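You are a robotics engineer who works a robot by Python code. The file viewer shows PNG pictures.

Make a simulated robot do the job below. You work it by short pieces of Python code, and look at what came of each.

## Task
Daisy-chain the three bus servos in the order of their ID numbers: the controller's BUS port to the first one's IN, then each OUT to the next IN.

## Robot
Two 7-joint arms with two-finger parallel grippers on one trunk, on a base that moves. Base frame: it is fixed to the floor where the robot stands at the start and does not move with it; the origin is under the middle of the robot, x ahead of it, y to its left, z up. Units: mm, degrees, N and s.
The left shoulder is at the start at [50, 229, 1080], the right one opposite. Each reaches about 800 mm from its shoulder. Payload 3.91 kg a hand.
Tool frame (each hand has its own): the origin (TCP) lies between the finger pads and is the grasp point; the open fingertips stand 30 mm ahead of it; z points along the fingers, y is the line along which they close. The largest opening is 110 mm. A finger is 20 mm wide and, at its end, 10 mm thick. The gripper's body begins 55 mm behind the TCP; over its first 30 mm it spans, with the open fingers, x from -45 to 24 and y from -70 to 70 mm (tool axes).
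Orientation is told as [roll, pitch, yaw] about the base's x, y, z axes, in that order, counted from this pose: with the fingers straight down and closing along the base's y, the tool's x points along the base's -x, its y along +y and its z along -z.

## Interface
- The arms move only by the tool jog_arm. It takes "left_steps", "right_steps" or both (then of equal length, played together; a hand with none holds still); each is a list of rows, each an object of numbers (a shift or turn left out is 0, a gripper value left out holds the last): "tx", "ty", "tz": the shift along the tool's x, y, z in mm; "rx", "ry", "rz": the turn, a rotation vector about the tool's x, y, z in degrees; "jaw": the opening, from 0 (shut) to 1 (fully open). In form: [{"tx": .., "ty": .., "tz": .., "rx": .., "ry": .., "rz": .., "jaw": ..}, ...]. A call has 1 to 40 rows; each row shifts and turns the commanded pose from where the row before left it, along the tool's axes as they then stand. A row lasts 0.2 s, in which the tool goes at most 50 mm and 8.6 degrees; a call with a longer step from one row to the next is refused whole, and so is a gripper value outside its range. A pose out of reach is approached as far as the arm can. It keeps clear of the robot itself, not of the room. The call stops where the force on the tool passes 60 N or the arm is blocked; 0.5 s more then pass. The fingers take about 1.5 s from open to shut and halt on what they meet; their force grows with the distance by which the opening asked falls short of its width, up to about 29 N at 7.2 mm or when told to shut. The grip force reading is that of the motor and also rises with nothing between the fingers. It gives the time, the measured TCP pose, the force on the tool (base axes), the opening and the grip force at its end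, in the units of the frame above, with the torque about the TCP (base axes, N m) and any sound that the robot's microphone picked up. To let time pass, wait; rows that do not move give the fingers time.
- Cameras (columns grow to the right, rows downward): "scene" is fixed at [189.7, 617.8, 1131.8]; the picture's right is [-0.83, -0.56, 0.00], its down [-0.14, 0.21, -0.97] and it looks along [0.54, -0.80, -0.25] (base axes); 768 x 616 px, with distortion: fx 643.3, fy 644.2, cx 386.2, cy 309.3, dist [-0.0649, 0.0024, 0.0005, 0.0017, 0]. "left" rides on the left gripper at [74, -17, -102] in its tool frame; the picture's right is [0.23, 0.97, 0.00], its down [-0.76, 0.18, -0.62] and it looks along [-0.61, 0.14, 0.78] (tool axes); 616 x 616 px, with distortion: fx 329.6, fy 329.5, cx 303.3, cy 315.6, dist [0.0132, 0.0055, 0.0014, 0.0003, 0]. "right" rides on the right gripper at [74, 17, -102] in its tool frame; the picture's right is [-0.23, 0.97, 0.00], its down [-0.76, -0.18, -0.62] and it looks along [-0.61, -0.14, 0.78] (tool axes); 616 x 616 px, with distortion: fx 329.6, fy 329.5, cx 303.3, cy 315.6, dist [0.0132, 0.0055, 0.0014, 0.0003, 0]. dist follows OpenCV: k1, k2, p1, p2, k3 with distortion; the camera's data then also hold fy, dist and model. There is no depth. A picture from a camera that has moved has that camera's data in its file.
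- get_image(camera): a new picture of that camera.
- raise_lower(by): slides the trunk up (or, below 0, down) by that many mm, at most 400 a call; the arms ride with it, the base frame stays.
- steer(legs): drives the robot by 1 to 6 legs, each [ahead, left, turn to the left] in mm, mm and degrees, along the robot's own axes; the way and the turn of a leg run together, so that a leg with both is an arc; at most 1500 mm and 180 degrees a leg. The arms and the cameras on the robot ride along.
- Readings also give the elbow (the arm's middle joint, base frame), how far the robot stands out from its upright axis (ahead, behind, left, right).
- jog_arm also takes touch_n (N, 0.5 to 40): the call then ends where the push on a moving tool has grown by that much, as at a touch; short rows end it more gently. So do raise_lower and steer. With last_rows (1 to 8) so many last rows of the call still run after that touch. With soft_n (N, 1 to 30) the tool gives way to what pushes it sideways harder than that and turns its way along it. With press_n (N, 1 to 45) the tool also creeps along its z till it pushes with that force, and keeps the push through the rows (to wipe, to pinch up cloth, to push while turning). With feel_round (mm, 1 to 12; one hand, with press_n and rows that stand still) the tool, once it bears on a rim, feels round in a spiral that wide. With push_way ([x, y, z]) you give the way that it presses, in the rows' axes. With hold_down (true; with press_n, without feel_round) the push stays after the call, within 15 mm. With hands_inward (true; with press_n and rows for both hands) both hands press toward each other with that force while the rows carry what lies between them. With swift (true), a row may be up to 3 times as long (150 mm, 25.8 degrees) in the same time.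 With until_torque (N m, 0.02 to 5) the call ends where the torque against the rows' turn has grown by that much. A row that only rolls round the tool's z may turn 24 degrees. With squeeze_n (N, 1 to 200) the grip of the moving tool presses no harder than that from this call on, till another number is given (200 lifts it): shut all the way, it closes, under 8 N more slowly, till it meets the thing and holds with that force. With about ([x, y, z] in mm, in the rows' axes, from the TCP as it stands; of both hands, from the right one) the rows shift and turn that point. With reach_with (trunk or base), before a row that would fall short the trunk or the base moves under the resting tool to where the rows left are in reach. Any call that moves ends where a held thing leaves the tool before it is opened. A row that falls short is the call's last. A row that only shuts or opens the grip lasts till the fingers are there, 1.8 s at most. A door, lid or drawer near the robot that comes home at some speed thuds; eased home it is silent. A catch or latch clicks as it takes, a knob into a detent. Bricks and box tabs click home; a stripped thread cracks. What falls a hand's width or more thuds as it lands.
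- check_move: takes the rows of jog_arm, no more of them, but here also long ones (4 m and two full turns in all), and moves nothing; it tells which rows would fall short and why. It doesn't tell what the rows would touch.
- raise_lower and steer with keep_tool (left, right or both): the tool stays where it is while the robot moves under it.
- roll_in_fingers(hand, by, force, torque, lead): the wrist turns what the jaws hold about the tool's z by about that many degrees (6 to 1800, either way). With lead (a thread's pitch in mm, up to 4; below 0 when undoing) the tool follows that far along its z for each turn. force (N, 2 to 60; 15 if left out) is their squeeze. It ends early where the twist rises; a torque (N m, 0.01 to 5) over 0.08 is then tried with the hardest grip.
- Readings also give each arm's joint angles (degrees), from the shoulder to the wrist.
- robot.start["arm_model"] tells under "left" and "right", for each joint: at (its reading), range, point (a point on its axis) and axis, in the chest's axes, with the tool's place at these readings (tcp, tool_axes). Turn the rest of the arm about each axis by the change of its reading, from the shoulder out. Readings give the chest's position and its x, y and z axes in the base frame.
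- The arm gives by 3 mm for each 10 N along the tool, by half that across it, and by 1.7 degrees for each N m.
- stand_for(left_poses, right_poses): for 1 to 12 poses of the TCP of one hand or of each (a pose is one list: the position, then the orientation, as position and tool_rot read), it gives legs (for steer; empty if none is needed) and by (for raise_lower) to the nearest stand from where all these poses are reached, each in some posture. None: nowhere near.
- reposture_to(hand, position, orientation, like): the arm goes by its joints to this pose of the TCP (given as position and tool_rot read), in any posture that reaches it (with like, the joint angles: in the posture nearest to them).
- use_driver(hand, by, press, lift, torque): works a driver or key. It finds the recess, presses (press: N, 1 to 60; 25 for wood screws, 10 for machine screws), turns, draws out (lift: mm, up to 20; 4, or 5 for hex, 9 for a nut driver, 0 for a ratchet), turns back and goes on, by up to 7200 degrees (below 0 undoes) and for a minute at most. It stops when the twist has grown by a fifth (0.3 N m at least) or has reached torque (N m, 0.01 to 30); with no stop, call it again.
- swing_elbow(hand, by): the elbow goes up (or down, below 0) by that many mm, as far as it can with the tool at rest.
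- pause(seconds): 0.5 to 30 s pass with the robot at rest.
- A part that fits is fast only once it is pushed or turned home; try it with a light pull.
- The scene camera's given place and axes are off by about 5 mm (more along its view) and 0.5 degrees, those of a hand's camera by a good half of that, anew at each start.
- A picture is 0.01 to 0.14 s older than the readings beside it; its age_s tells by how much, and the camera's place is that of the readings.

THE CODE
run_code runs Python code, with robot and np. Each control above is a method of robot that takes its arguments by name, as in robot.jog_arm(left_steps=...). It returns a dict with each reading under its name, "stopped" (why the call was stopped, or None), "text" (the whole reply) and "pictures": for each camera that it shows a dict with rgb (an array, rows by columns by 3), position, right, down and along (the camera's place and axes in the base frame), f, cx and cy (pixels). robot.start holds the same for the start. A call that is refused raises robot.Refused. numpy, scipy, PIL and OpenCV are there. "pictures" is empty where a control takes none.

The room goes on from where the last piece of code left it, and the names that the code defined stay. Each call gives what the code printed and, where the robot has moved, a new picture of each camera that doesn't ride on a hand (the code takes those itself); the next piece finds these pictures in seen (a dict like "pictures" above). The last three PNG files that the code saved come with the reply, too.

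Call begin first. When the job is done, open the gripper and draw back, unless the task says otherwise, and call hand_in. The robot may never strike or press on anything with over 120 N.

Request:
begin()

```text
The code runs in /workdir/runs/start0.
time_s: 0.0
left_position: [391.8, 141.4, 1097.6]
left_tool_rot: [-0.1, 0.1, 0.1]
left_wrist_force: [0.7, -0.1, -0.4]
left_torque: [0.03, 0.01, -0.02]
left_gripper_width: 110.0
left_grasp_force: 0.1
left_joint angles: [112.3, 37.6, -78.6, 103.4, -65.8, 109.1, -108.1]
left_elbow: [285.9, 403.5, 1180.1]
right_position: [356.0, -215.3, 1156.4]
right_tool_rot: [0.0, 0.0, 0.0]
right_wrist_force: [-0.9, -0.3, 0.3]
right_torque: [-0.02, 0.0, 0.03]
right_gripper_width: 109.9
right_grasp_force: 0.1
right_joint angles: [125.4, 48.9, -82.8, 104.3, -56.4, 115.2, -115.4]
right_elbow: [227.6, -451.2, 1208.9]
trunk travel left (down, up): [-300.0, 203.0]
robot x, y, heading: [-0.2, -0.3, -0.0]
stands out: [437.0, 295.0, 467.0, 514.0]
chest position: [-0.1, 0.8, 1080.3]
chest axes: [[1.0, 0.0, 0.0], [0.0, 1.0, 0.0], [0.0, 0.0, 1.0]]
at 0 s; pictures: scene
```

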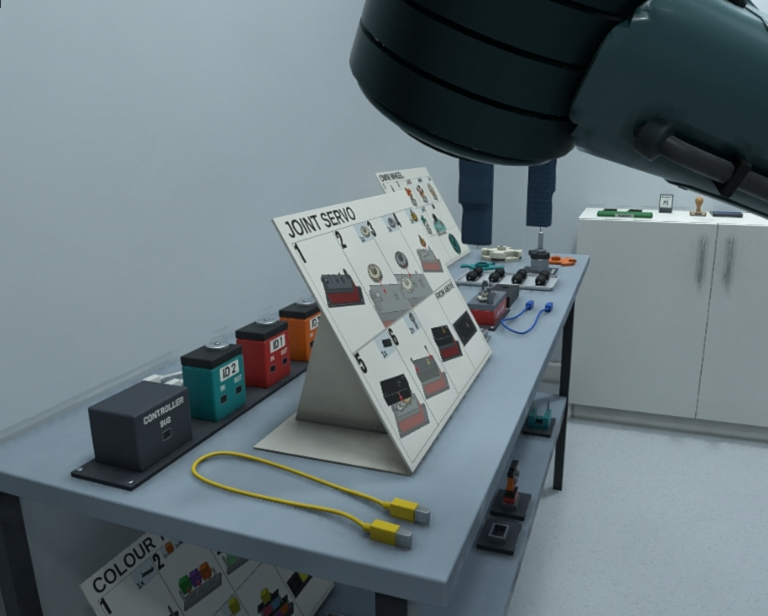

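```python
from PIL import Image
import json
print(robot.start.keys())
print(robot.start['arm_model'])
def save(p,name,scale=1):
    im=Image.fromarray(p['rgb'])
    if scale!=1: im=im.resize((int(im.width*scale),int(im.height*scale)),Image.LANCZOS)
    im.save(name)
for c in ['left','right']:
    r=robot.get_image(camera=c)
    p=r['pictures'][c]
    print({k:v for k,v in p.items() if k!='rgb'})
    save(p,c+'.png',1.5)
print(r['text'])
```

```text
dict_keys(['stopped', 'text', 'time_s', 'left_position', 'left_tool_rot', 'left_wrist_force', 'left_torque', 'left_gripper_width', 'left_grasp_force', 'left_joint angles', 'left_elbow', 'right_position', 'right_tool_rot', 'right_wrist_force', 'right_torque', 'right_gripper_width', 'right_grasp_force', 'right_joint angles', 'right_elbow', 'trunk travel left (down, up)', 'robot x, y, heading', 'stands out', 'chest position', 'chest axes', 'pictures', 'arm_model'])
{'left': {'at': [112.27, 37.56, -78.62, 103.42, -65.85, 109.13, -108.11], 'range': [[-66.0, 170.0], [-23.0, 147.0], [-147.0, 147.0], [2.0, 144.0], [-164.0, 164.0], [-115.0, 115.0], [-172.0, 172.0]], 'point': [[50.0, 164.6, 0.0], [50.0, 229.0, 0.0], [118.2, 285.7, 27.9], [287.0, 402.4, 101.3], [331.8, 324.5, 140.6], [391.9, 141.5, 207.5], [392.0, 141.4, 152.5]], 'axis': [[0.0, -1.0, 0.0], [-0.379, 0.0, 0.9254], [-0.7336, -0.6096, -0.3004], [0.4828, -0.1564, -0.8616], [-0.2949, 0.8974, -0.3281], [0.9499, 0.3124, 0.0007], [-0.0008, 0.0002, 1.0]], 'slides': [False, False, False, False, False, False, False], 'tcp': [392.1, 141.4, 17.5], 'tool_axes': [[-1.0, -0.0016, -0.0008], [-0.0016, 1.0, -0.0002], [0.0008, -0.0002, -1.0]]}, 'right': {'at': [125.38, 48.94, -82.76, 104.27, -56.41, 115.16, -115.41], 'range': [[-66.0, 170.0], [-23.0, 147.0], [-147.0, 147.0], [2.0, 144.0], [-164.0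, 164.0], [-115.0, 115.0], [-172.0, 172.0]], 'point': [[50.0, -164.6, 0.0], [50.0, -229.0, 0.0], [99.8, -299.1, 35.4], [226.7, -449.7, 128.6], [277.0, -382.7, 179.5], [356.2, -215.9, 266.3], [356.3, -215.9, 211.3]], 'axis': [[0.0, -1.0, 0.0], [0.579, 0.0, -0.8153], [0.5355, -0.7541, 0.3803], [-0.6519, -0.0828, 0.7538], [0.3883, 0.8174, 0.4256], [-0.9033, 0.4291, -0.0001], [0.0003, 0.0004, -1.0]], 'slides': [False, False, False, False, False, False, False], 'tcp': [356.3, -215.8, 76.3], 'tool_axes': [[-1.0, 0.0, -0.0003], [0.0, 1.0, 0.0004], [0.0003, 0.0004, -1.0]]}}
{'position': array([ 318.2,  124. , 1200. ]), 'right': array([-0.2272,  0.9739, -0.0013]), 'down': array([0.7607, 0.1784, 0.6241]), 'along': array([ 0.608 ,  0.1408, -0.7814]), 'f': 329.6, 'cx': 303.3, 'cy': 315.6, 'fy': 329.5, 'dist': array([0.0132, 0.0055, 0.0014, 0.0003, 0.    ]), 'model': 'radial', 'age_s': 0.025}
{'position': array([ 283. , -199.8, 1259.5]), 'right': array([0.2257, 0.9741, 0.0012]), 'down': array([ 0.7625, -0.1774,  0.6222]), 'along': array([ 0.6063, -0.1396, -0.7828]), 'f': 329.6, 'cx': 303.3, 'cy': 315.6, 'fy': 329.5, 'dist': array([0.0132, 0.0055, 0.0014, 0.0003, 0.    ]), 'model': 'radial', 'age_s': 0.034}
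taken
at 0 s; pictures: left.png, right.png
```

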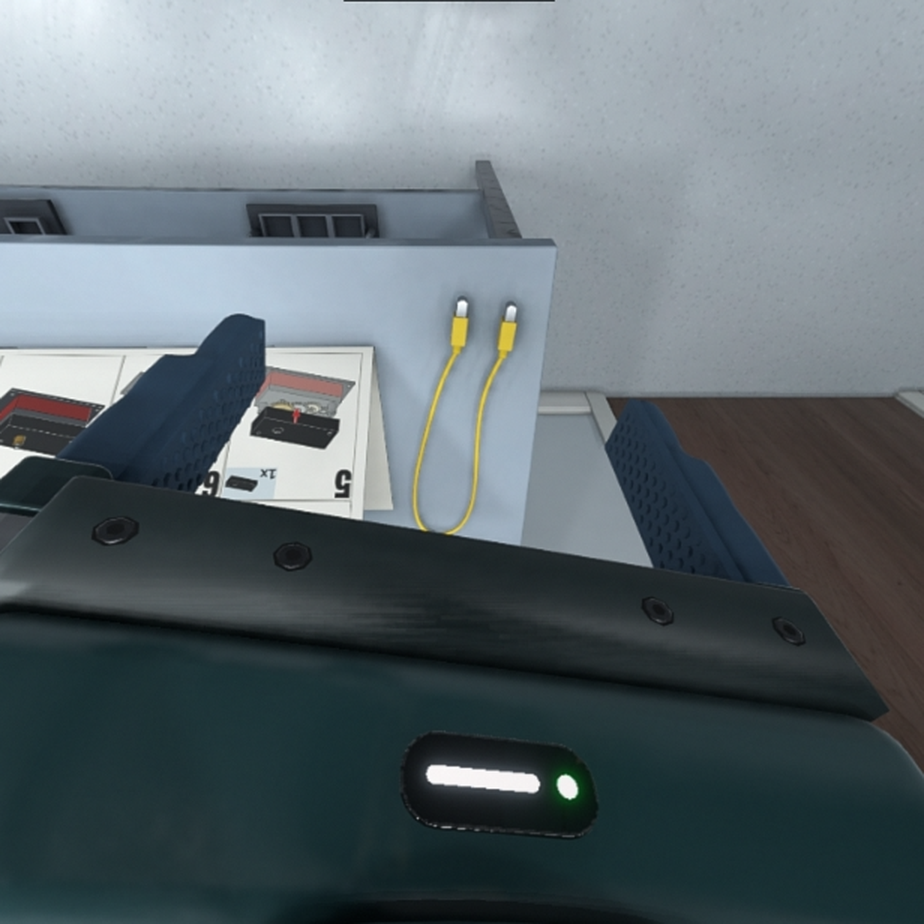

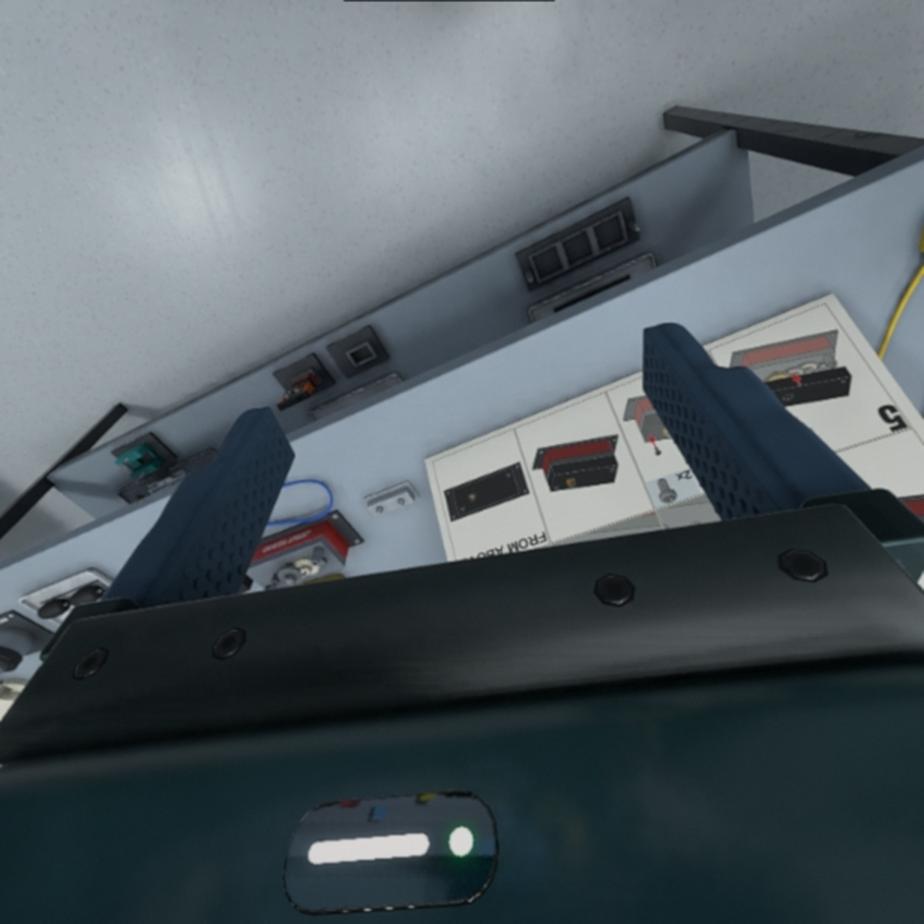

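```python
import cv2
from scipy.spatial.transform import Rotation as Rot
R0=np.diag([-1.,1,-1])
def rpy2R(rpy): return Rot.from_euler('xyz',rpy,degrees=True).as_matrix()@R0
def R2rpy(R): return Rot.from_matrix(R@R0.T).as_euler('xyz',degrees=True)
def Kd(p): return np.array([[p['f'],0,p['cx']],[0,p.get('fy',p['f']),p['cy']],[0,0,1]]),np.array(p.get('dist',[0,0,0,0,0]),float)
def camR(p):
    M=np.array([p['right'],p['down'],p['along']],float)
    U,S,Vt=np.linalg.svd(M); return U@Vt
def ray(p,u,v):
    K,d=Kd(p); n=cv2.undistortPoints(np.array([[[u,v]]],float),K,d)[0,0]
    w=camR(p).T@np.array([n[0],n[1],1.]); return np.array(p['position'],float),w/np.linalg.norm(w)
def onz(p,u,v,z):
    o,w=ray(p,u,v); return o+w*(z-o[2])/w[2]
def onplane(p,u,v,pt,n):
    o,w=ray(p,u,v); n=np.array(n,float); return o+w*((np.array(pt)-o)@n)/(w@n)
def proj(p,X):
    K,d=Kd(p); X=np.atleast_2d(np.array(X,float)); Xc=(X-np.array(p['position']))@camR(p).T
    return cv2.projectPoints(Xc,np.zeros(3),np.zeros(3),K,d)[0][:,0]
def tri(obs):
    A=np.zeros((3,3));b=np.zeros(3);rs=[]
    for p,u,v in obs:
        o,w=ray(p,u,v);M=np.eye(3)-np.outer(w,w);A+=M;b+=M@o;rs.append((o,M))
    X=np.linalg.solve(A,b);return X,[round(float(np.linalg.norm(M@(X-o))),2) for o,M in rs]
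def crop(p,name,box,scale=4,grid=None):
    im=Image.fromarray(p['rgb']).crop(box); im=im.resize((int(im.width*scale),int(im.height*scale)),Image.BICUBIC)
    if grid:
        from PIL import ImageDraw
        d=ImageDraw.Draw(im)
        for x in range((box[0]//grid+1)*grid,box[2],grid):
            X=(x+0.5-box[0])*scale; d.line([X,0,X,8],fill=(255,0,0)); d.text((X+2,8),str(x),fill=(255,0,0))
        for y in range((box[1]//grid+1)*grid,box[3],grid):
            Y=(y+0.5-box[1])*scale; d.line([0,Y,8,Y],fill=(255,0,0)); d.text((10,Y-5),str(y),fill=(255,0,0))
    im.save(name)
np.set_printoptions(precision=2,suppress=True,linewidth=150)
S0=robot.start['pictures']['scene']
L0=robot.get_image(camera='left')['pictures']['left']
R0p=robot.get_image(camera='right')['pictures']['right']
crop(S0,'a.png',(50,280,350,520),4,20)
crop(S0,'b.png',(400,200,620,380),5,20)
print(tri([(S0,432,517),(L0,461/1.5,298/1.5)]))
print(tri([(S0,413,541),(L0,511/1.5,304/1.5)]))
print(tri([(S0,447,585),(L0,555/1.5,246/1.5)]))
print(tri([(S0,413,472),(L0,373/1.5,348/1.5),(R0p,833/1.5,294/1.5)]))
print(tri([(S0,492,354),(R0p,425/1.5,459/1.5)]))
```

```text
(array([450.29, 159.14, 797.26]), [2.55, 2.55])
(array([445.84, 200.08, 796.68]), [2.67, 2.67])
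(array([398.79, 222.45, 785.41]), [2.02, 2.02])
(array([509.11,  98.05, 800.64]), [4.37, 2.41, 3.65])
(array([ 608.92, -311.72,  796.49]), [3.15, 3.15])
at 0 s; pictures: a.png, b.png
```

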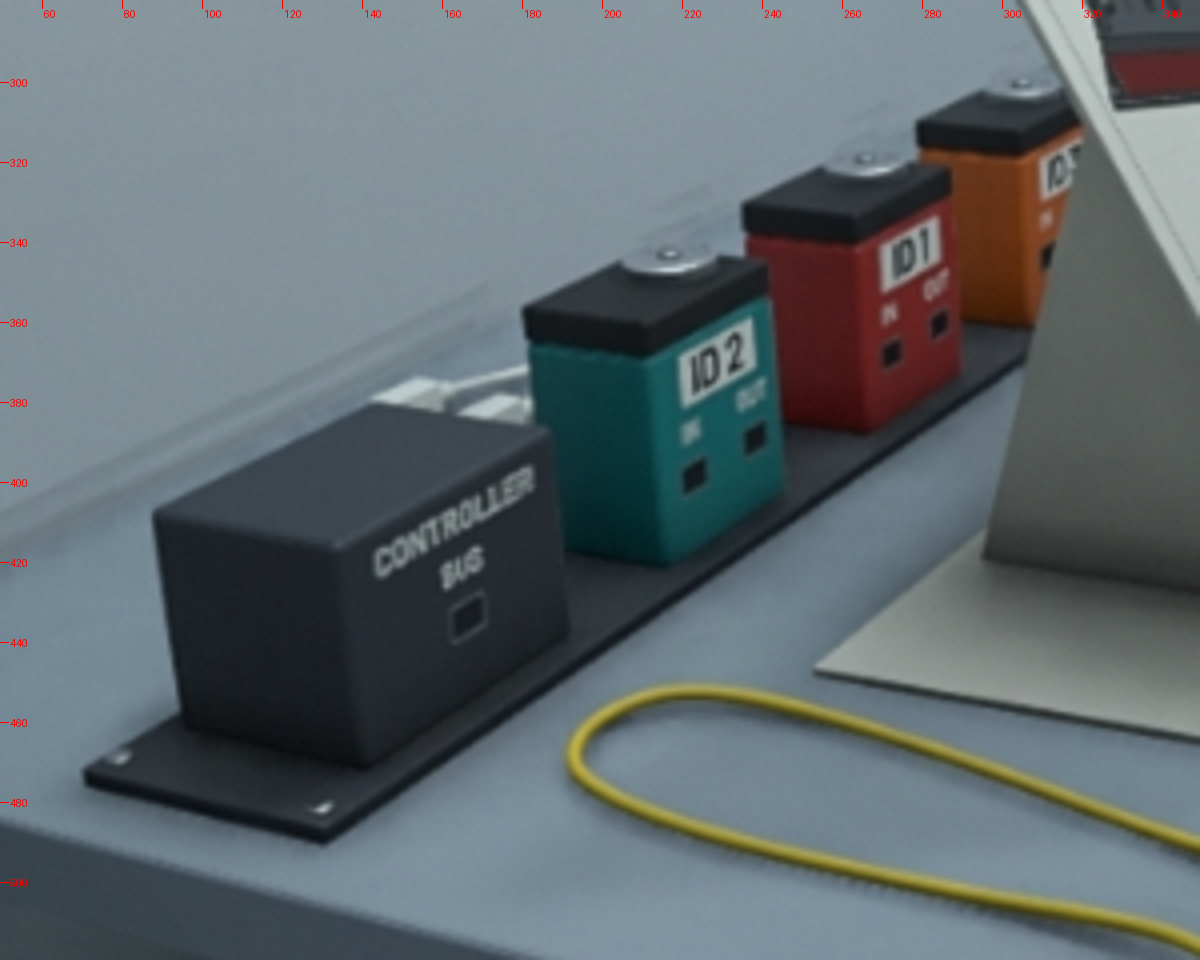

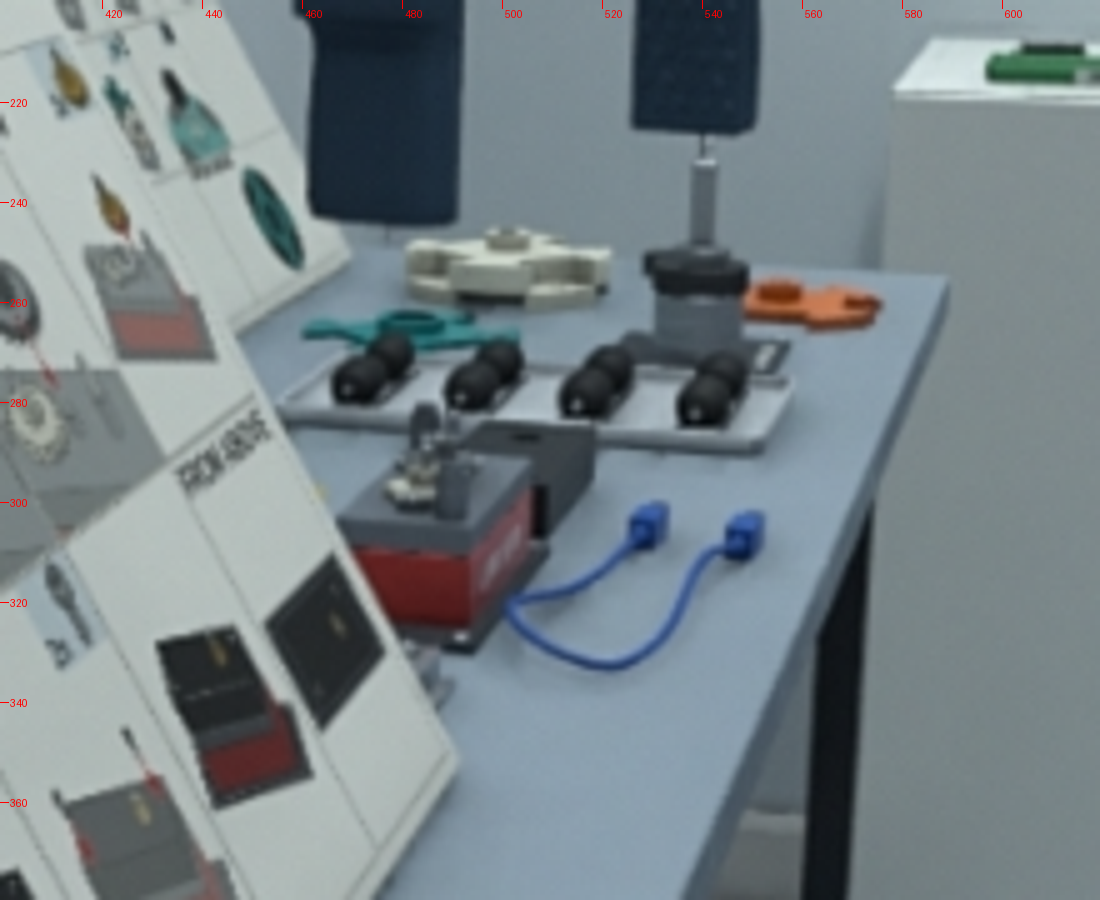

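```python
zt=790
for n,(u,v) in dict(plate_fl=(131,490),plate_bl=(70,476),plate_far=(306,370),ctrl_fl=(141,471),ctrl_fr=(191,438),id2_fl=(216,421),id2_fr=(245,403),id1_fl=(266,387),id1_fr=(290,372),id3_fl=(307,361),stand_bl=(253,447),stand_fl=(413,473),stand_fr=(492,354),strut=(296,419),yl_loop=(192,468),blue1=(529,308),blue2=(549,310),blue_loop=(520,332),tab_corner=(447,585),tab_far=(589,256),tab_back=(0,440),tab_left=(0,485),white=(152,381)).items():
    print(n,onz(S0,u,v,zt+(5 if n[:2] in('ct','id') else 0)))
print(onplane(S0,273,219,onz(S0,413,473,790),[0.22,0.97,0]))
print(robot.start['text'])
```

```text
plate_fl [730.89 282.58 790.  ]
plate_bl [809.67 303.79 790.  ]
plate_far [818.35 -92.77 790.  ]
ctrl_fl [748.13 257.34 795.  ]
ctrl_fr [767.46 173.6  795.  ]
id2_fl [779.93 123.63 795.  ]
id2_fr [792.04  61.95 795.  ]
id1_fl [809.9    3.63 795.  ]
id1_fr [823.44 -61.95 795.  ]
id3_fl [ 835.32 -115.08  795.  ]
stand_bl [697.61 141.11 790.  ]
stand_fl [512.01  88.04 790.  ]
stand_fr [ 612.23 -325.44  790.  ]
strut [708.76  53.64 790.  ]
yl_loop [716.25 215.33 790.  ]
blue1 [ 677.5  -651.49  790.  ]
blue2 [ 635.93 -659.2   790.  ]
blue_loop [ 623.52 -472.32  790.  ]
tab_corner [393.86 227.72 790.  ]
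tab_far [  767.86 -1374.03   790.  ]
tab_back [961.65 306.48 790.  ]
tab_left [852.32 358.66 790.  ]
white [976.84  74.05 790.  ]
[ 753.17   33.35 1039.77]
time_s: 0.0
left_position: [391.8, 141.4, 1097.6]
left_tool_rot: [-0.1, 0.1, 0.1]
left_wrist_force: [0.7, -0.1, -0.4]
left_torque: [0.03, 0.01, -0.02]
left_gripper_width: 110.0
left_grasp_force: 0.1
left_joint angles: [112.3, 37.6, -78.6, 103.4, -65.8, 109.1, -108.1]
left_elbow: [285.9, 403.5, 1180.1]
right_position: [356.0, -215.3, 1156.4]
right_tool_rot: [0.0, 0.0, 0.0]
right_wrist_force: [-0.9, -0.3, 0.3]
right_torque: [-0.02, 0.0, 0.03]
right_gripper_width: 109.9
right_grasp_force: 0.1
right_joint angles: [125.4, 48.9, -82.8, 104.3, -56.4, 115.2, -115.4]
right_elbow: [227.6, -451.2, 1208.9]
trunk travel left (down, up): [-300.0, 203.0]
robot x, y, heading: [-0.2, -0.3, -0.0]
stands out: [437.0, 295.0, 467.0, 514.0]
chest position: [-0.1, 0.8, 1080.3]
chest axes: [[1.0, 0.0, 0.0], [0.0, 1.0, 0.0], [0.0, 0.0, 1.0]]
at 0 s; pictures: none, as the robot has not moved
```

```python
ST={}
def upd(r):
    for k,v in r.items():
        if k not in('pictures',): ST[k]=v
    return r
upd(robot.start)
def pose(h): return np.array(ST[h+'_position'],float),rpy2R(ST[h+'_tool_rot'])
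def rows_to(p0,Ra,p1,Rb,step=40,rstep=7,n=None):
    p0=np.array(p0,float);p1=np.array(p1,float)
    rv=Rot.from_matrix(Ra.T@Rb).as_rotvec(degrees=True)
    if n is None: n=int(max(1,np.ceil(np.linalg.norm(p1-p0)/step),np.ceil(np.linalg.norm(rv)/rstep)))
    rows=[];R=Ra.copy();d=(p1-p0)/n;dr=rv/n
    for i in range(n):
        t=R.T@d
        rows.append(dict(tx=float(t[0]),ty=float(t[1]),tz=float(t[2]),rx=float(dr[0]),ry=float(dr[1]),rz=float(dr[2])))
        R=R@Rot.from_rotvec(dr,degrees=True).as_matrix()
    return rows
def show(h,r=None):
    print(h,'pos',ST[h+'_position'],'rot',ST[h+'_tool_rot'],'F',ST[h+'_wrist_force'],'T',ST[h+'_torque'],'w',ST[h+'_gripper_width'],'g',ST[h+'_grasp_force'],'elb',ST[h+'_elbow'],'q',ST[h+'_joint angles'],'stop',ST['stopped'],'t',ST['time_s'])
    for l in ST['text'].split('\n'):
        if not any(l.startswith(k) for k in ('left_','right_','time_s','trunk travel','robot x','stands out','chest ','at ')): print('   >',l)
def jog(h,rows,**kw):
    r=upd(robot.jog_arm(**{h+'_steps':rows},**kw)); return r
def moveto(h,p=None,R=None,step=40,rstep=7,jaw=None,quiet=False,**kw):
    p0,Ra=pose(h)
    if p is None:p=p0
    if R is None:R=Ra
    R=np.array(R,float)
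    if R.shape==(3,):R=rpy2R(R)
    rows=rows_to(p0,Ra,p,R,step,rstep)
    if jaw is not None: rows[0]['jaw']=jaw
    for i in range(0,len(rows),40):
        r=jog(h,rows[i:i+40],**kw)
        if r['stopped']: break
    if not quiet: show(h)
    return r
def check(h,p,R):
    p0,Ra=pose(h);R=np.array(R,float)
    if R.shape==(3,):R=rpy2R(R)
    r=robot.check_move(**{h+'_steps':rows_to(p0,Ra,p,R)}); print(r['text']); return r
def pic(c,name=None,scale=1.5,flip=False):
    p=robot.get_image(camera=c)['pictures'][c]
    if name: save(p,name,scale)
    return p
r=upd(robot.raise_lower(by=150)); print(r['text'])
check('left',[650,150,1200],[0,0,13])
check('right',[600,-400,1200],[0,0,13])
```

```text
time_s: 2.5
left_position: [392.7, 142.0, 1246.0]
left_tool_rot: [-0.1, 0.1, 0.1]
left_wrist_force: [0.2, -0.6, 0.2]
left_torque: [-0.01, 0.0, -0.04]
left_gripper_width: 110.0
left_grasp_force: 0.1
left_joint angles: [112.3, 37.6, -78.7, 103.4, -65.9, 109.1, -108.1]
left_elbow: [289.8, 402.3, 1331.2]
right_position: [356.1, -215.5, 1305.0]
right_tool_rot: [0.1, 0.0, 0.0]
right_wrist_force: [0.1, 0.1, 0.0]
right_torque: [0.0, 0.0, 0.04]
right_gripper_width: 109.9
right_grasp_force: 0.0
right_joint angles: [125.3, 49.0, -82.8, 104.4, -56.4, 115.1, -115.4]
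right_elbow: [227.5, -447.3, 1358.2]
trunk travel left (down, up): [-450.0, 53.0]
robot x, y, heading: [-0.2, -0.3, -0.0]
stands out: [437.0, 295.0, 467.0, 515.0]
chest position: [0.5, 0.2, 1230.3]
chest axes: [[1.0, 0.0, -0.0002], [0.0, 1.0, 0.0], [0.0002, 0.0, 1.0]]
left hand would fall short: row 7 (row 7: the arm is stretched; short by 16.0 mm and 1.0 degrees; no clear posture reaches the last pose from here; it does with the base 100.0 mm ahead and 0.0 to the left; it does with the tool turned by [7.0, -29.0, 0.0] degrees about the base axes; with reach_with the robot looks for a place from which the rows are in reach)
right hand would fall short: row 8, 9 (row 8: joint 7 at its end (1 is at the shoulder); short by 33.0 mm and 1.0 degrees; another posture of the arm reaches the last pose; with reach_with the robot looks for a place from which the rows are in reach)
at 2 s; pictures: scene
```

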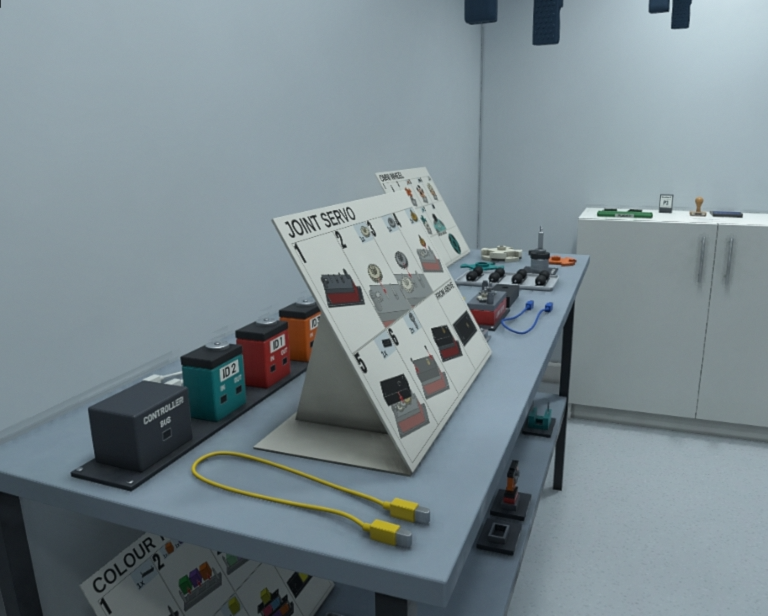

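```python
moveto('left',[620,160,1250],[0,-25,0])
L1=pic('left','left.png')
moveto('right',[560,-260,1290],[0,-25,-10])
R1=pic('right','right.png')
```

```text
left pos [619.4, 159.5, 1251.2] rot [0.3, -24.8, 0.1] F [0.7, 0.1, -0.3] T [-0.01, 0.02, -0.02] w 110.0 g 0.0 elb [315.9, 343.0, 1340.4] q [111.8, 25.2, -90.6, 67.1, -92.1, 87.5, -138.0] stop None t 4.1
   > left joints allow a turn about the tool's z of: [30.0, -310.0]
right pos [559.6, -260.1, 1289.5] rot [-0.1, -24.7, -9.8] F [0.0, 0.8, -0.4] T [0.02, 0.02, 0.0] w 109.9 g 0.0 elb [256.4, -419.4, 1367.9] q [124.4, 41.3, -99.6, 80.9, -85.4, 90.7, -132.2] stop None t 5.7
   > right joints allow a turn about the tool's z of: [300.0, -40.0]
at 6 s; pictures: scene, left.png, right.png
```

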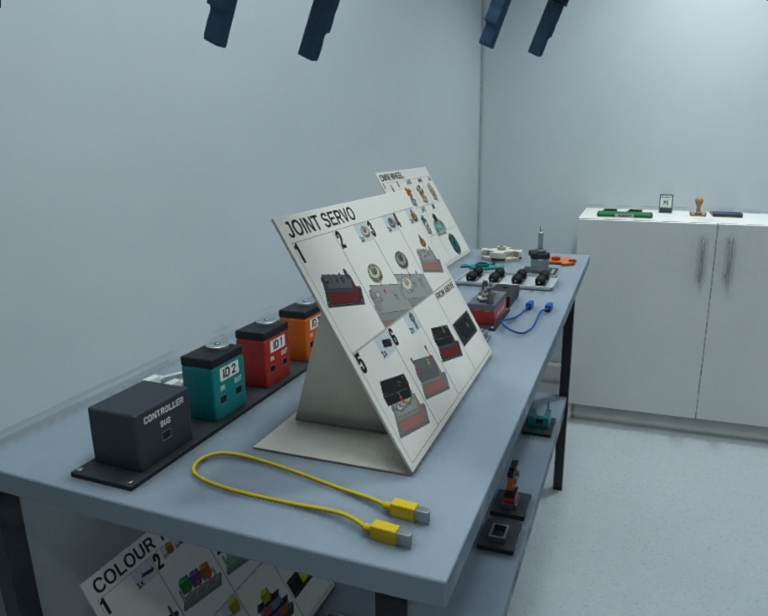

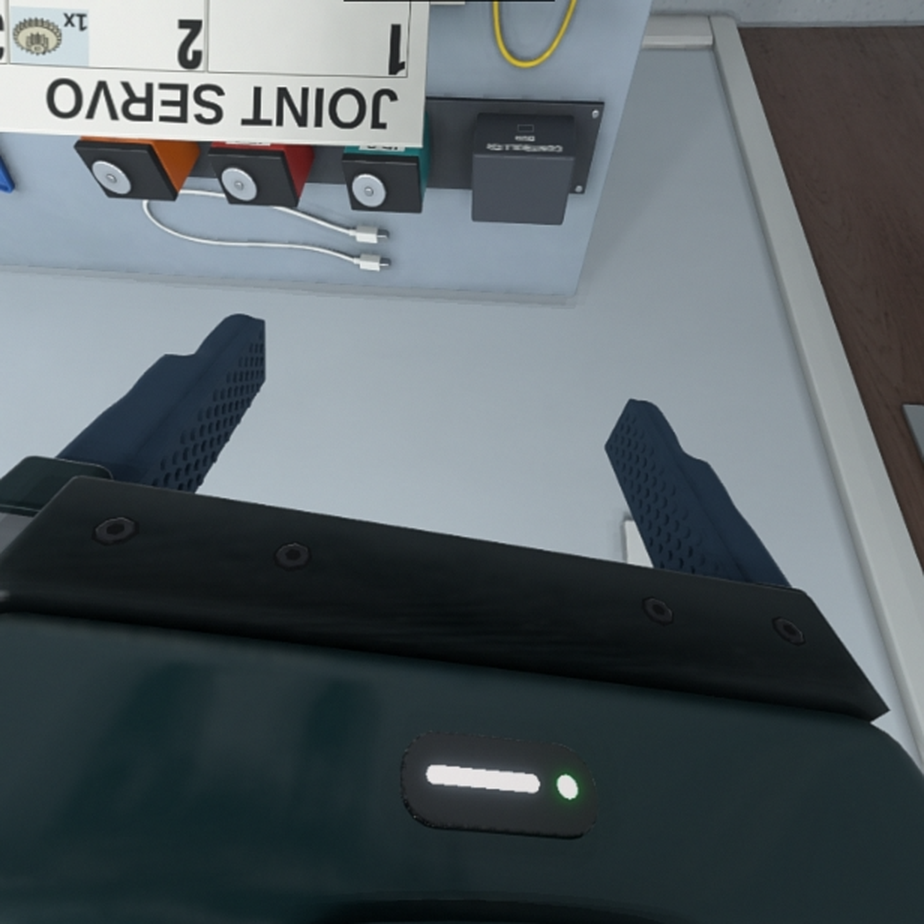

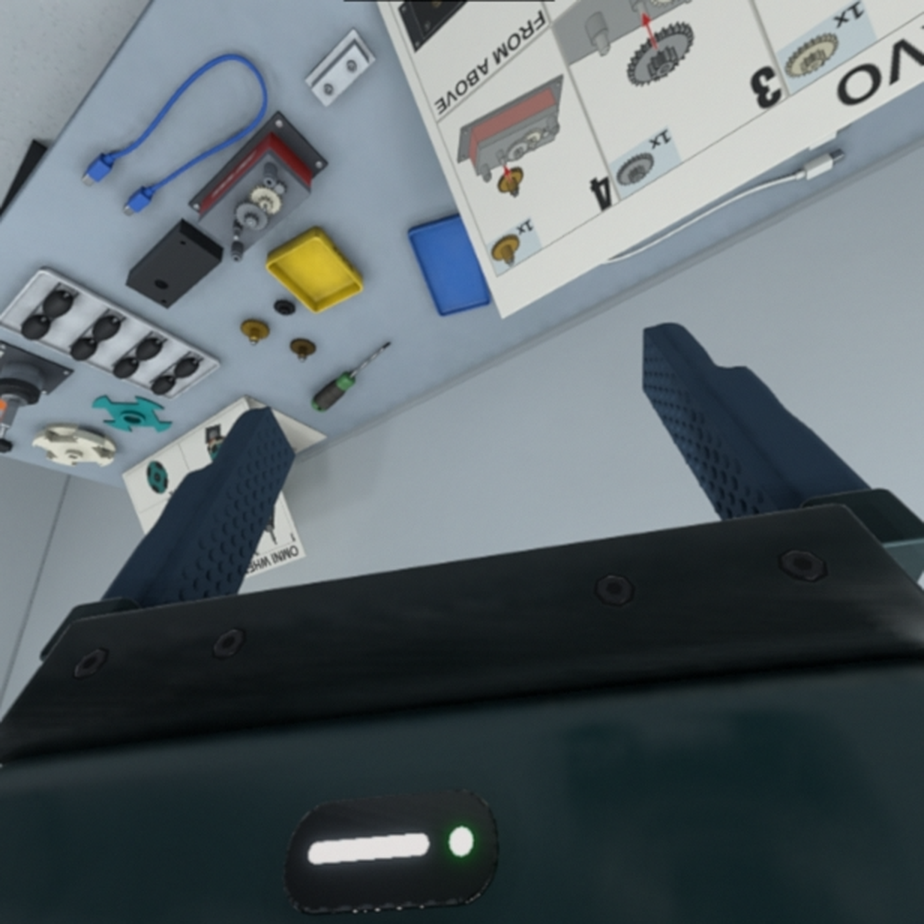

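```python
S1=seen['scene']
k=1/1.5
print('plac top L',tri([(S1,273,219),(L1,422*k,146*k)]))
print('plac top R',onplane(R1,502*k,318*k,[0,0,1040],[0,0,1]), tri([(S1,422,186),(R1,502*k,318*k)]))
print('plate FL',tri([(S1,131,487),(L1,604*k,102*k)]))
print('plate BL',tri([(S1,70,473),(L1,585*k,194*k)]))
print('horn2',tri([(S1,217,343.5),(L1,368*k,190*k)]))
print('horn1',tri([(S1,266,319.5),(L1,239*k,184*k)]))
print('horn3',tri([(S1,304,300.5),(L1,111*k,177*k)]))
print('bus',tri([(S1,166.5,433.5),(L1,526*k,128*k)]))
print('ctrl top FL',tri([(S1,133,416),(L1,574*k,156*k)]))
print('ctrl top FR',tri([(S1,186,386),(L1,473*k,153*k)]))
print('white',tri([(R1,820*k,166*k),(L1,370*k,263*k)]))
print('blue',tri([(R1,99*k,170*k),(S1,549,306)]),tri([(R1,138*k,200*k),(S1,529,305)]))
print('table back corner',onz(L1,578*k,295*k,790),onz(L1,0,268*k,790))
crop(L1,'a.png',(0,0,440,220),3,20)
```

```text
plac top L (array([ 660.3 ,  130.98, 1055.43]), [0.99, 0.99])
plac top R [ 779.44 -278.95 1040.  ] (array([ 732.71, -276.28, 1070.95]), [10.79, 10.79])
plate FL (array([735.44, 279.89, 790.88]), [0.56, 0.56])
plate BL (array([818.7 , 300.56, 790.21]), [2.07, 2.07])
horn2 (array([816.03,  82.72, 879.73]), [0.56, 0.56])
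horn1 (array([843.37, -35.98, 880.5 ]), [0.49, 0.49])
horn3 (array([ 872.  , -155.14,  880.69]), [0.59, 0.59])
bus (array([759.13, 213.97, 819.22]), [1.1, 1.1])
ctrl top FL (array([751.36, 257.06, 857.56]), [0.04, 0.04])
ctrl top FR (array([771.58, 170.57, 858.63]), [0.3, 0.3])
white (array([955.18,  82.27, 816.25]), [0.2, 0.2])
blue (array([ 630.43, -638.54,  803.99]), [1.1, 1.1]) (array([ 670.99, -634.03,  801.14]), [0.16, 0.16])
table back corner [950.56 353.9  790.  ] [1144.74 -434.1   790.  ]
at 6 s; pictures: a.png
```

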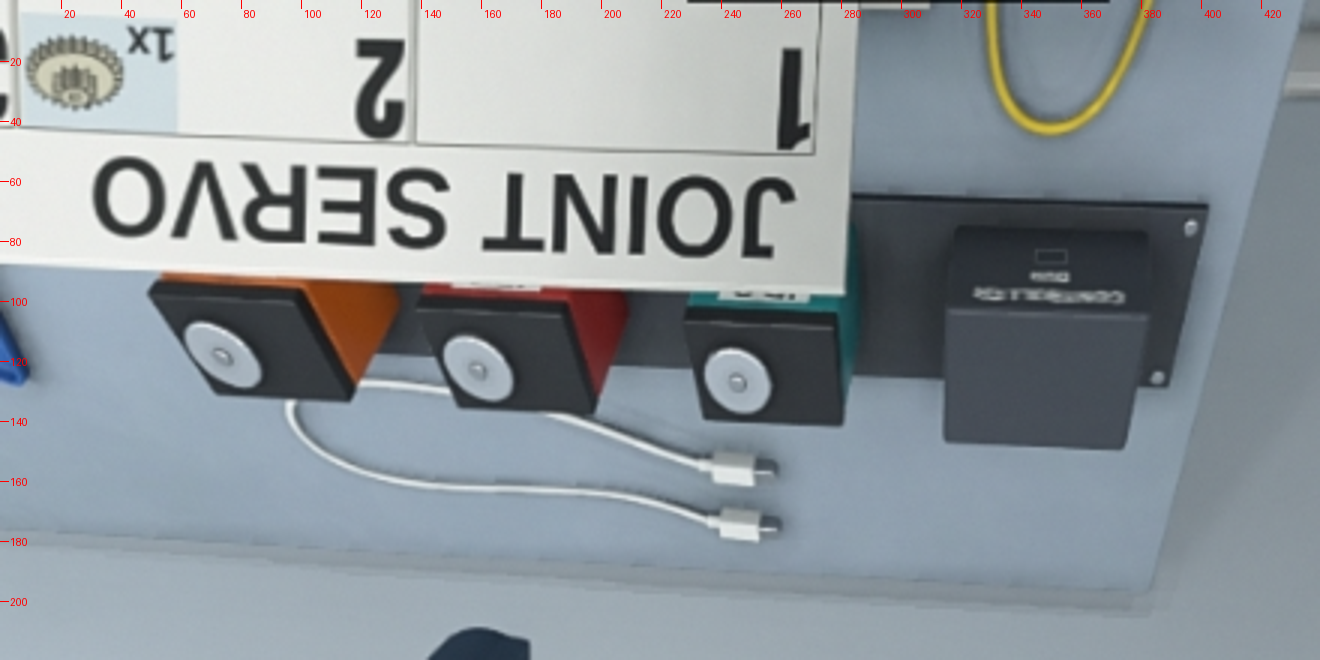

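```python
TH=13.25
Tm=Rot.from_euler('z',TH,degrees=True).as_matrix()
def W(a,b,z): return Tm@np.array([a,b,z],float)
def A(X): return np.array(X,float)@Tm
moveto('left',[420,300,1200],[0,25,0])
L2=pic('left','left.png')
moveto('right',[420,-300,1250],[0,25,0])
R2=pic('right','right.png')
```

```text
left pos [420.4, 300.0, 1199.1] rot [-0.6, 24.8, -0.4] F [0.2, 0.0, 0.5] T [0.01, -0.01, 0.02] w 110.0 g 0.1 elb [241.0, 447.1, 1345.6] q [124.1, 47.9, -115.1, 84.7, -53.5, 113.8, -144.4] stop None t 7.8
   > left joints allow a turn about the tool's z of: [20.0, -330.0]
right pos [421.0, -299.5, 1251.8] rot [0.1, 24.8, 0.0] F [0.2, -0.6, -0.4] T [-0.03, -0.03, -0.01] w 109.9 g 0.0 elb [230.4, -424.1, 1388.3] q [134.9, 42.0, -125.7, 79.2, -45.8, 115.7, -148.8] stop None t 9.8
   > right joints allow a turn about the tool's z of: [330.0, -20.0]
at 10 s; pictures: scene, left.png, right.png
```

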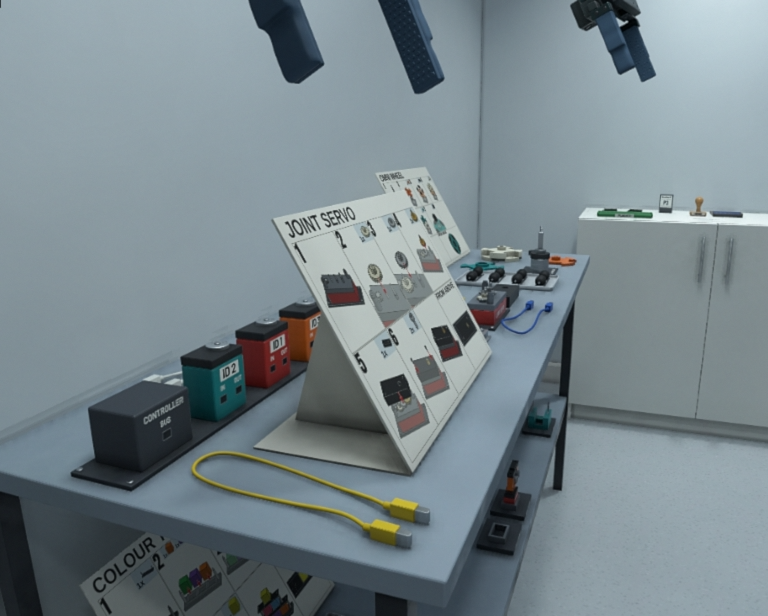

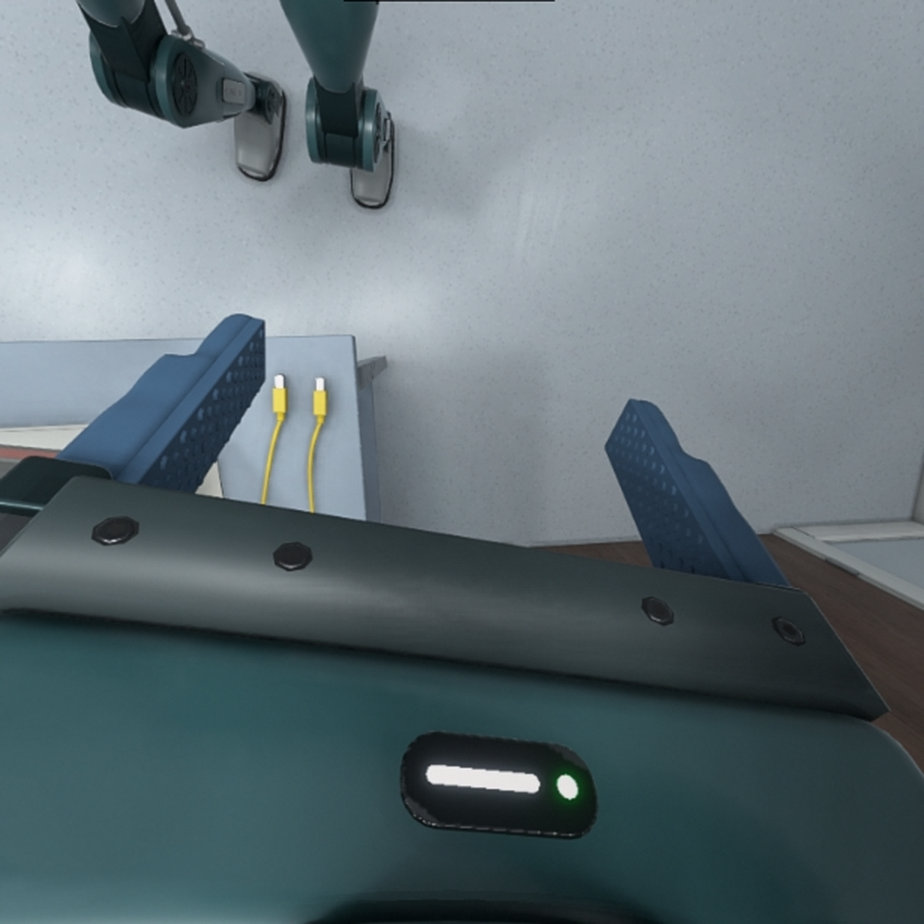

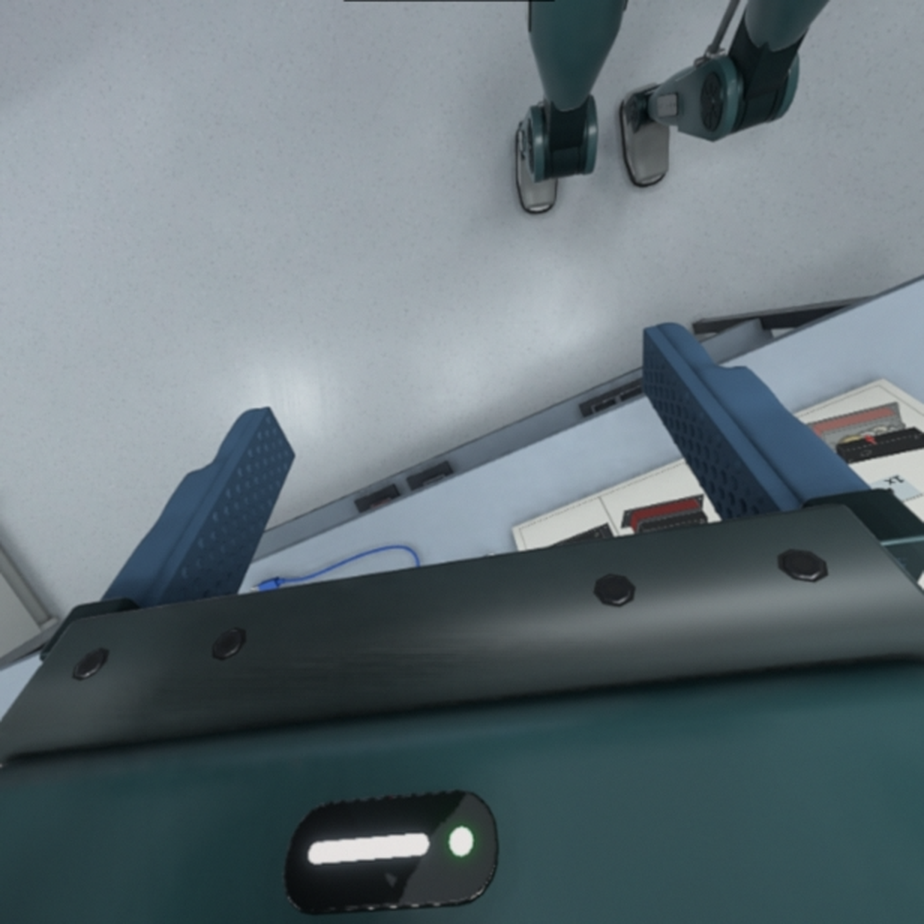

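```python
print('toe L',tri([(L2,371*k,208*k),(R2,648*k,186*k)]))
print('toe R',tri([(L2,257*k,181*k),(R2,537*k,212*k)]))
print('knee L',tri([(L2,340*k,165*k),(R2,755*k,125*k)]))
print('knee R',tri([(L2,135*k,112*k),(R2,568*k,178*k)]))
print('table corner',A(onz(L2,353*k,336*k,790)))
print('leg foot',A(onz(L2,385*k,360*k,0)))
print('wall/door',A(onz(L2,530*k,546*k,0)),A(onz(L2,775*k,533*k,0)),A(onz(L2,912*k,518*k,0)))
print(robot.stand_for(left_poses=[list(W(760,34,850))+[0,0,TH], list(W(760,-200,850))+[0,0,TH]])['text'])
print(robot.stand_for(left_poses=[list(W(950,-140,825))+[0,0,TH-90]])['text'])
```

```text
toe L (array([ 94.43, 129.92, -10.14]), [0.79, 0.79])
toe R (array([  91.95, -139.  ,  -17.05]), [3.93, 3.93])
knee L (array([162.48, 135.53, 495.35]), [0.04, 0.04])
knee R (array([ 167.8 , -138.81,  504.51]), [0.27, 0.27])
table corner [437.61 127.02 790.  ]
leg foot [479.29 116.99   0.  ]
wall/door [1019.55  504.24    0.  ] [1021.45 1252.62    0.  ] [ 995.64 1680.33    0.  ]
legs: [[150.0, -150.0, 0.0], [0.0, 0.0, -30.0]]
by: -100.0
legs: [[525.0, 600.0, 0.0], [0.0, 0.0, -90.0]]
by: -200.0
at 10 s; pictures: scene
```

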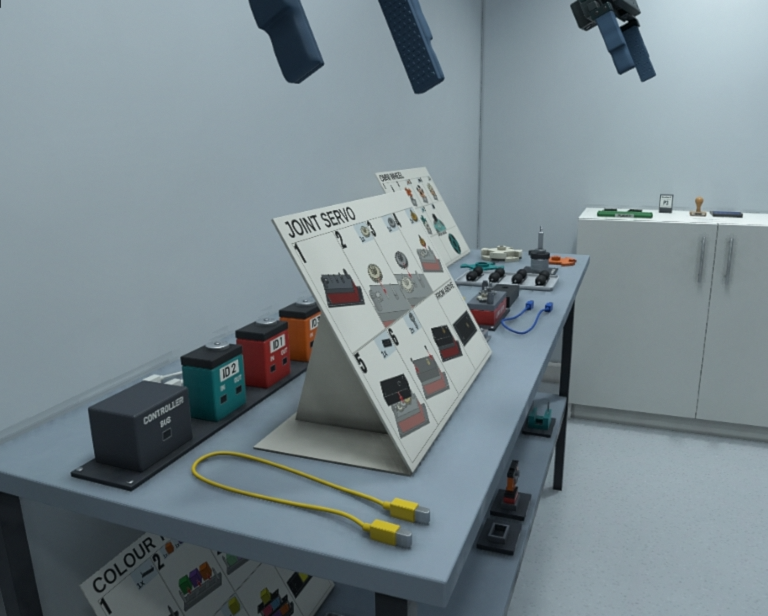

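```python
def basepose(): 
    x,y,h=ST['robot x, y, heading']; return np.array([x,y,0.]),h
def drive(a,b,hd,**kw):
    # hd relative to table frame
    p,h=basepose(); t=W(a,b,0); d=Rot.from_euler('z',-h,degrees=True).apply(t-p)
    legs=[]
    dh=(hd+TH-h+180)%360-180
    if np.linalg.norm(d)>3: legs.append([float(d[0]),float(d[1]),0])
    if abs(dh)>0.5: legs.append([0,0,float(dh)])
    if not legs: return
    r=upd(robot.steer(legs=legs,**kw)); p,h=basepose(); print('base',A(p),h-TH,r['stopped'],ST['stands out'],'chest',A(ST['chest position'])); return r
def TR(rpy): return Tm@rpy2R(rpy)
def showA(h):
    p,R=pose(h); print(h,'A',A(p),'rot',R2rpy(Tm.T@R),'F',A(ST[h+'_wrist_force']),'T',A(ST[h+'_torque']),'w',ST[h+'_gripper_width'],'g',ST[h+'_grasp_force'],'elb',A(ST[h+'_elbow']),'q',ST[h+'_joint angles'],'stop',ST['stopped'],'t',ST['time_s'])
    for l in ST['text'].split('\n'):
        if not any(l.startswith(k) for k in ('left_','right_','time_s','trunk travel','robot x','stands out','chest ','at ')): print('   >',l)
def mv(h,p=None,rpy=None,quiet=False,**kw):
    R=None
    if rpy is not None:
        rpy=np.array(rpy,float); R=TR(rpy) if rpy.shape==(3,) else Tm@rpy
    r=moveto(h,None if p is None else W(*p),R,quiet=True,**kw)
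    if not quiet: showA(h)
    return r
def chk(h,p,rpy): return check(h,W(*p),TR(rpy))
moveto('left',[400,250,1230],[0,0,-20]); moveto('right',[380,-260,1250],[0,0,10])
drive(170,100,0)
showA('left');showA('right')
chk('left',[700,230,1000],[0,-30,-90])
```

```text
left pos [399.2, 250.2, 1230.4] rot [0.2, 0.0, -20.2] F [-0.1, -0.2, 0.7] T [-0.02, 0.03, -0.02] w 110.0 g 0.0 elb [201.8, 467.7, 1360.3] q [131.8, 53.7, -106.9, 106.0, -62.2, 100.4, -149.0] stop None t 11.2
   > left joints allow a turn about the tool's z of: [20.0, -330.0]
right pos [379.4, -258.7, 1249.8] rot [-0.2, 0.1, 9.8] F [0.3, -0.5, -0.4] T [0.03, 0.0, -0.03] w 109.9 g 0.1 elb [167.8, -465.8, 1389.6] q [146.9, 53.0, -121.4, 108.0, -55.3, 97.0, -142.0] stop None t 12.4
   > right joints allow a turn about the tool's z of: [320.0, -30.0]
base [173.18 101.51   0.  ] 0.05000000000000071 None [448.0, 295.0, 536.0, 538.0] chest [ 170.05  101.32 1230.6 ]
left A [ 569.53  351.52 1230.6 ] rot [  0.1    0.3  -20.05] F [ 0.15 -0.24  0.2 ] T [ 0.    0.   -0.01] w 110.0 g 0.0 elb [ 374.06  568.09 1360.2 ] q [131.7, 53.7, -106.9, 106.0, -62.2, 100.3, -149.0] stop None t 15.3
right A [ 550.26 -158.33 1250.2 ] rot [-0.2   0.3   9.85] F [ 0.03 -0.73  0.4 ] T [-0.03 -0.02  0.01] w 109.9 g 0.2 elb [ 340.03 -364.85 1392.6 ] q [146.9, 53.0, -121.4, 107.8, -55.1, 97.2, -142.1] stop None t 15.3
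left hand would fall short: row 5, 6, 7, 8, 9, 10, 11 (row 5: joint 7 at its end (1 is at the shoulder); short by 15.0 mm and 4.0 degrees; another posture of the arm reaches the last pose; with reach_with the robot looks for a place from which the rows are in reach)
at 15 s; pictures: scene
```

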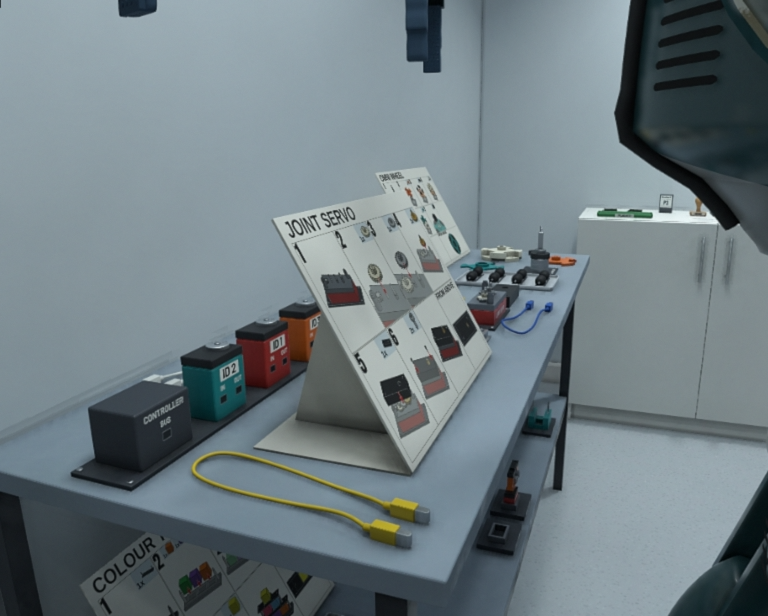

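```python
from scipy.optimize import least_squares
AM=robot.start['arm_model']
def rodr(w,t):
    K=np.array([[0,-w[2],w[1]],[w[2],0,-w[0]],[-w[1],w[0],0]]);return np.eye(3)+np.sin(t)*K+(1-np.cos(t))*K@K
AMn={h:dict(at=np.array(m['at']),ax=[np.array(a)/np.linalg.norm(a) for a in m['axis']],pt=np.array(m['point']),tcp=np.array(m['tcp']),R=np.array(m['tool_axes']).T,rg=np.array(m['range'])) for h,m in AM.items()}
def fk(h,q):
    m=AMn[h];R=np.eye(3);t=np.zeros(3);pts=[]
    for i in range(7):
        pts.append(R@m['pt'][i]+t)
        Ri=rodr(m['ax'][i],np.radians(q[i]-m['at'][i]));ti=m['pt'][i]-Ri@m['pt'][i]
        t=R@ti+t;R=R@Ri
    return R@m['tcp']+t,R@m['R'],np.array(pts)
def chest():
    return np.array(ST['chest position']),np.array(ST['chest axes']).T
for h in('left','right'):
    p,R,pts=fk(h,ST[h+'_joint angles']);c,C=chest()
    print(c+C@p,R2rpy(C@R),c+C@pts[3],ST[h+'_position'],ST[h+'_tool_rot'],ST[h+'_elbow'])
def ik(h,pA,RA,base=None,q0=None,elb=None,n=12,seed=0):
    # pA,RA in table frame; base=(a,b,hd,z) in table frame
    if base is None:
        c,C=chest();c=A(c);C=Tm.T@C
    else:
        c=np.array([base[0],base[1],base[3]],float);C=Rot.from_euler('z',base[2],degrees=True).as_matrix()
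    RA=np.array(RA,float)
    if RA.shape==(3,):RA=rpy2R(RA)
    pt=C.T@(np.array(pA)-c);Rt=C.T@RA;rg=AMn[h]['rg'];rng=np.random.default_rng(seed);out=[]
    def f(q):
        p,R,pts=fk(h,q)
        e=np.r_[p-pt,200*Rot.from_matrix(R.T@Rt).as_rotvec()]
        if elb is not None: e=np.r_[e,0.01*(pts[3][2]+c[2]-elb)]
        return e
    for i in range(n):
        qi=np.clip(q0,rg[:,0]+2.1,rg[:,1]-2.1) if (q0 is not None and i==0) else rng.uniform(rg[:,0]+3,rg[:,1]-3)
        s=least_squares(f,qi,bounds=(rg[:,0]+2,rg[:,1]-2),max_nfev=60)
        if np.linalg.norm(s.fun[:6])<1.5:
            p,R,pts=fk(h,s.x);out.append((s.x,c+pts@C.T))
    return out
import time
t=time.time()
for q,pts in ik('left',[720,170,1000],[0,50,90]): print(q,pts[3],pts[5])
print(time.time()-t)
chk('left',[720,170,1000],[0,50,90])
```

```text
[ 474.22  473.37 1230.54] [ 0.13  0.1  -6.85] [ 231.79  639.16 1358.46] [473.8, 472.7, 1230.6] [0.1, 0.3, -6.8] [233.9, 638.7, 1360.2]
[ 570.88  -27.49 1249.7 ] [-0.23  0.32 23.01] [ 413.   -277.5  1392.76] [571.9, -28.0, 1250.2] [-0.2, 0.3, 23.1] [414.6, -277.2, 1392.6]
[  98.22   28.75 -126.26   73.77  -11.85   43.85  -91.08] [ 498.14  465.53 1258.74] [ 719.94  315.53 1122.14]
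[ 51.85  24.75 -42.77  74.28 -88.99  77.28 -59.92] [ 454.72  447.94 1064.66] [ 718.38  315.55 1122.17]
[ 64.62  32.31 -67.39  73.76 -69.65  63.9  -63.  ] [ 468.7   480.58 1120.92] [ 719.94  315.57 1122.1 ]
[ 74.63  34.39 -84.71  73.76 -55.68  56.   -67.71] [ 477.75  489.19 1161.49] [ 719.94  315.56 1122.1 ]
2.1858325004577637
every row is in reach
at 15 s; pictures: scene
```

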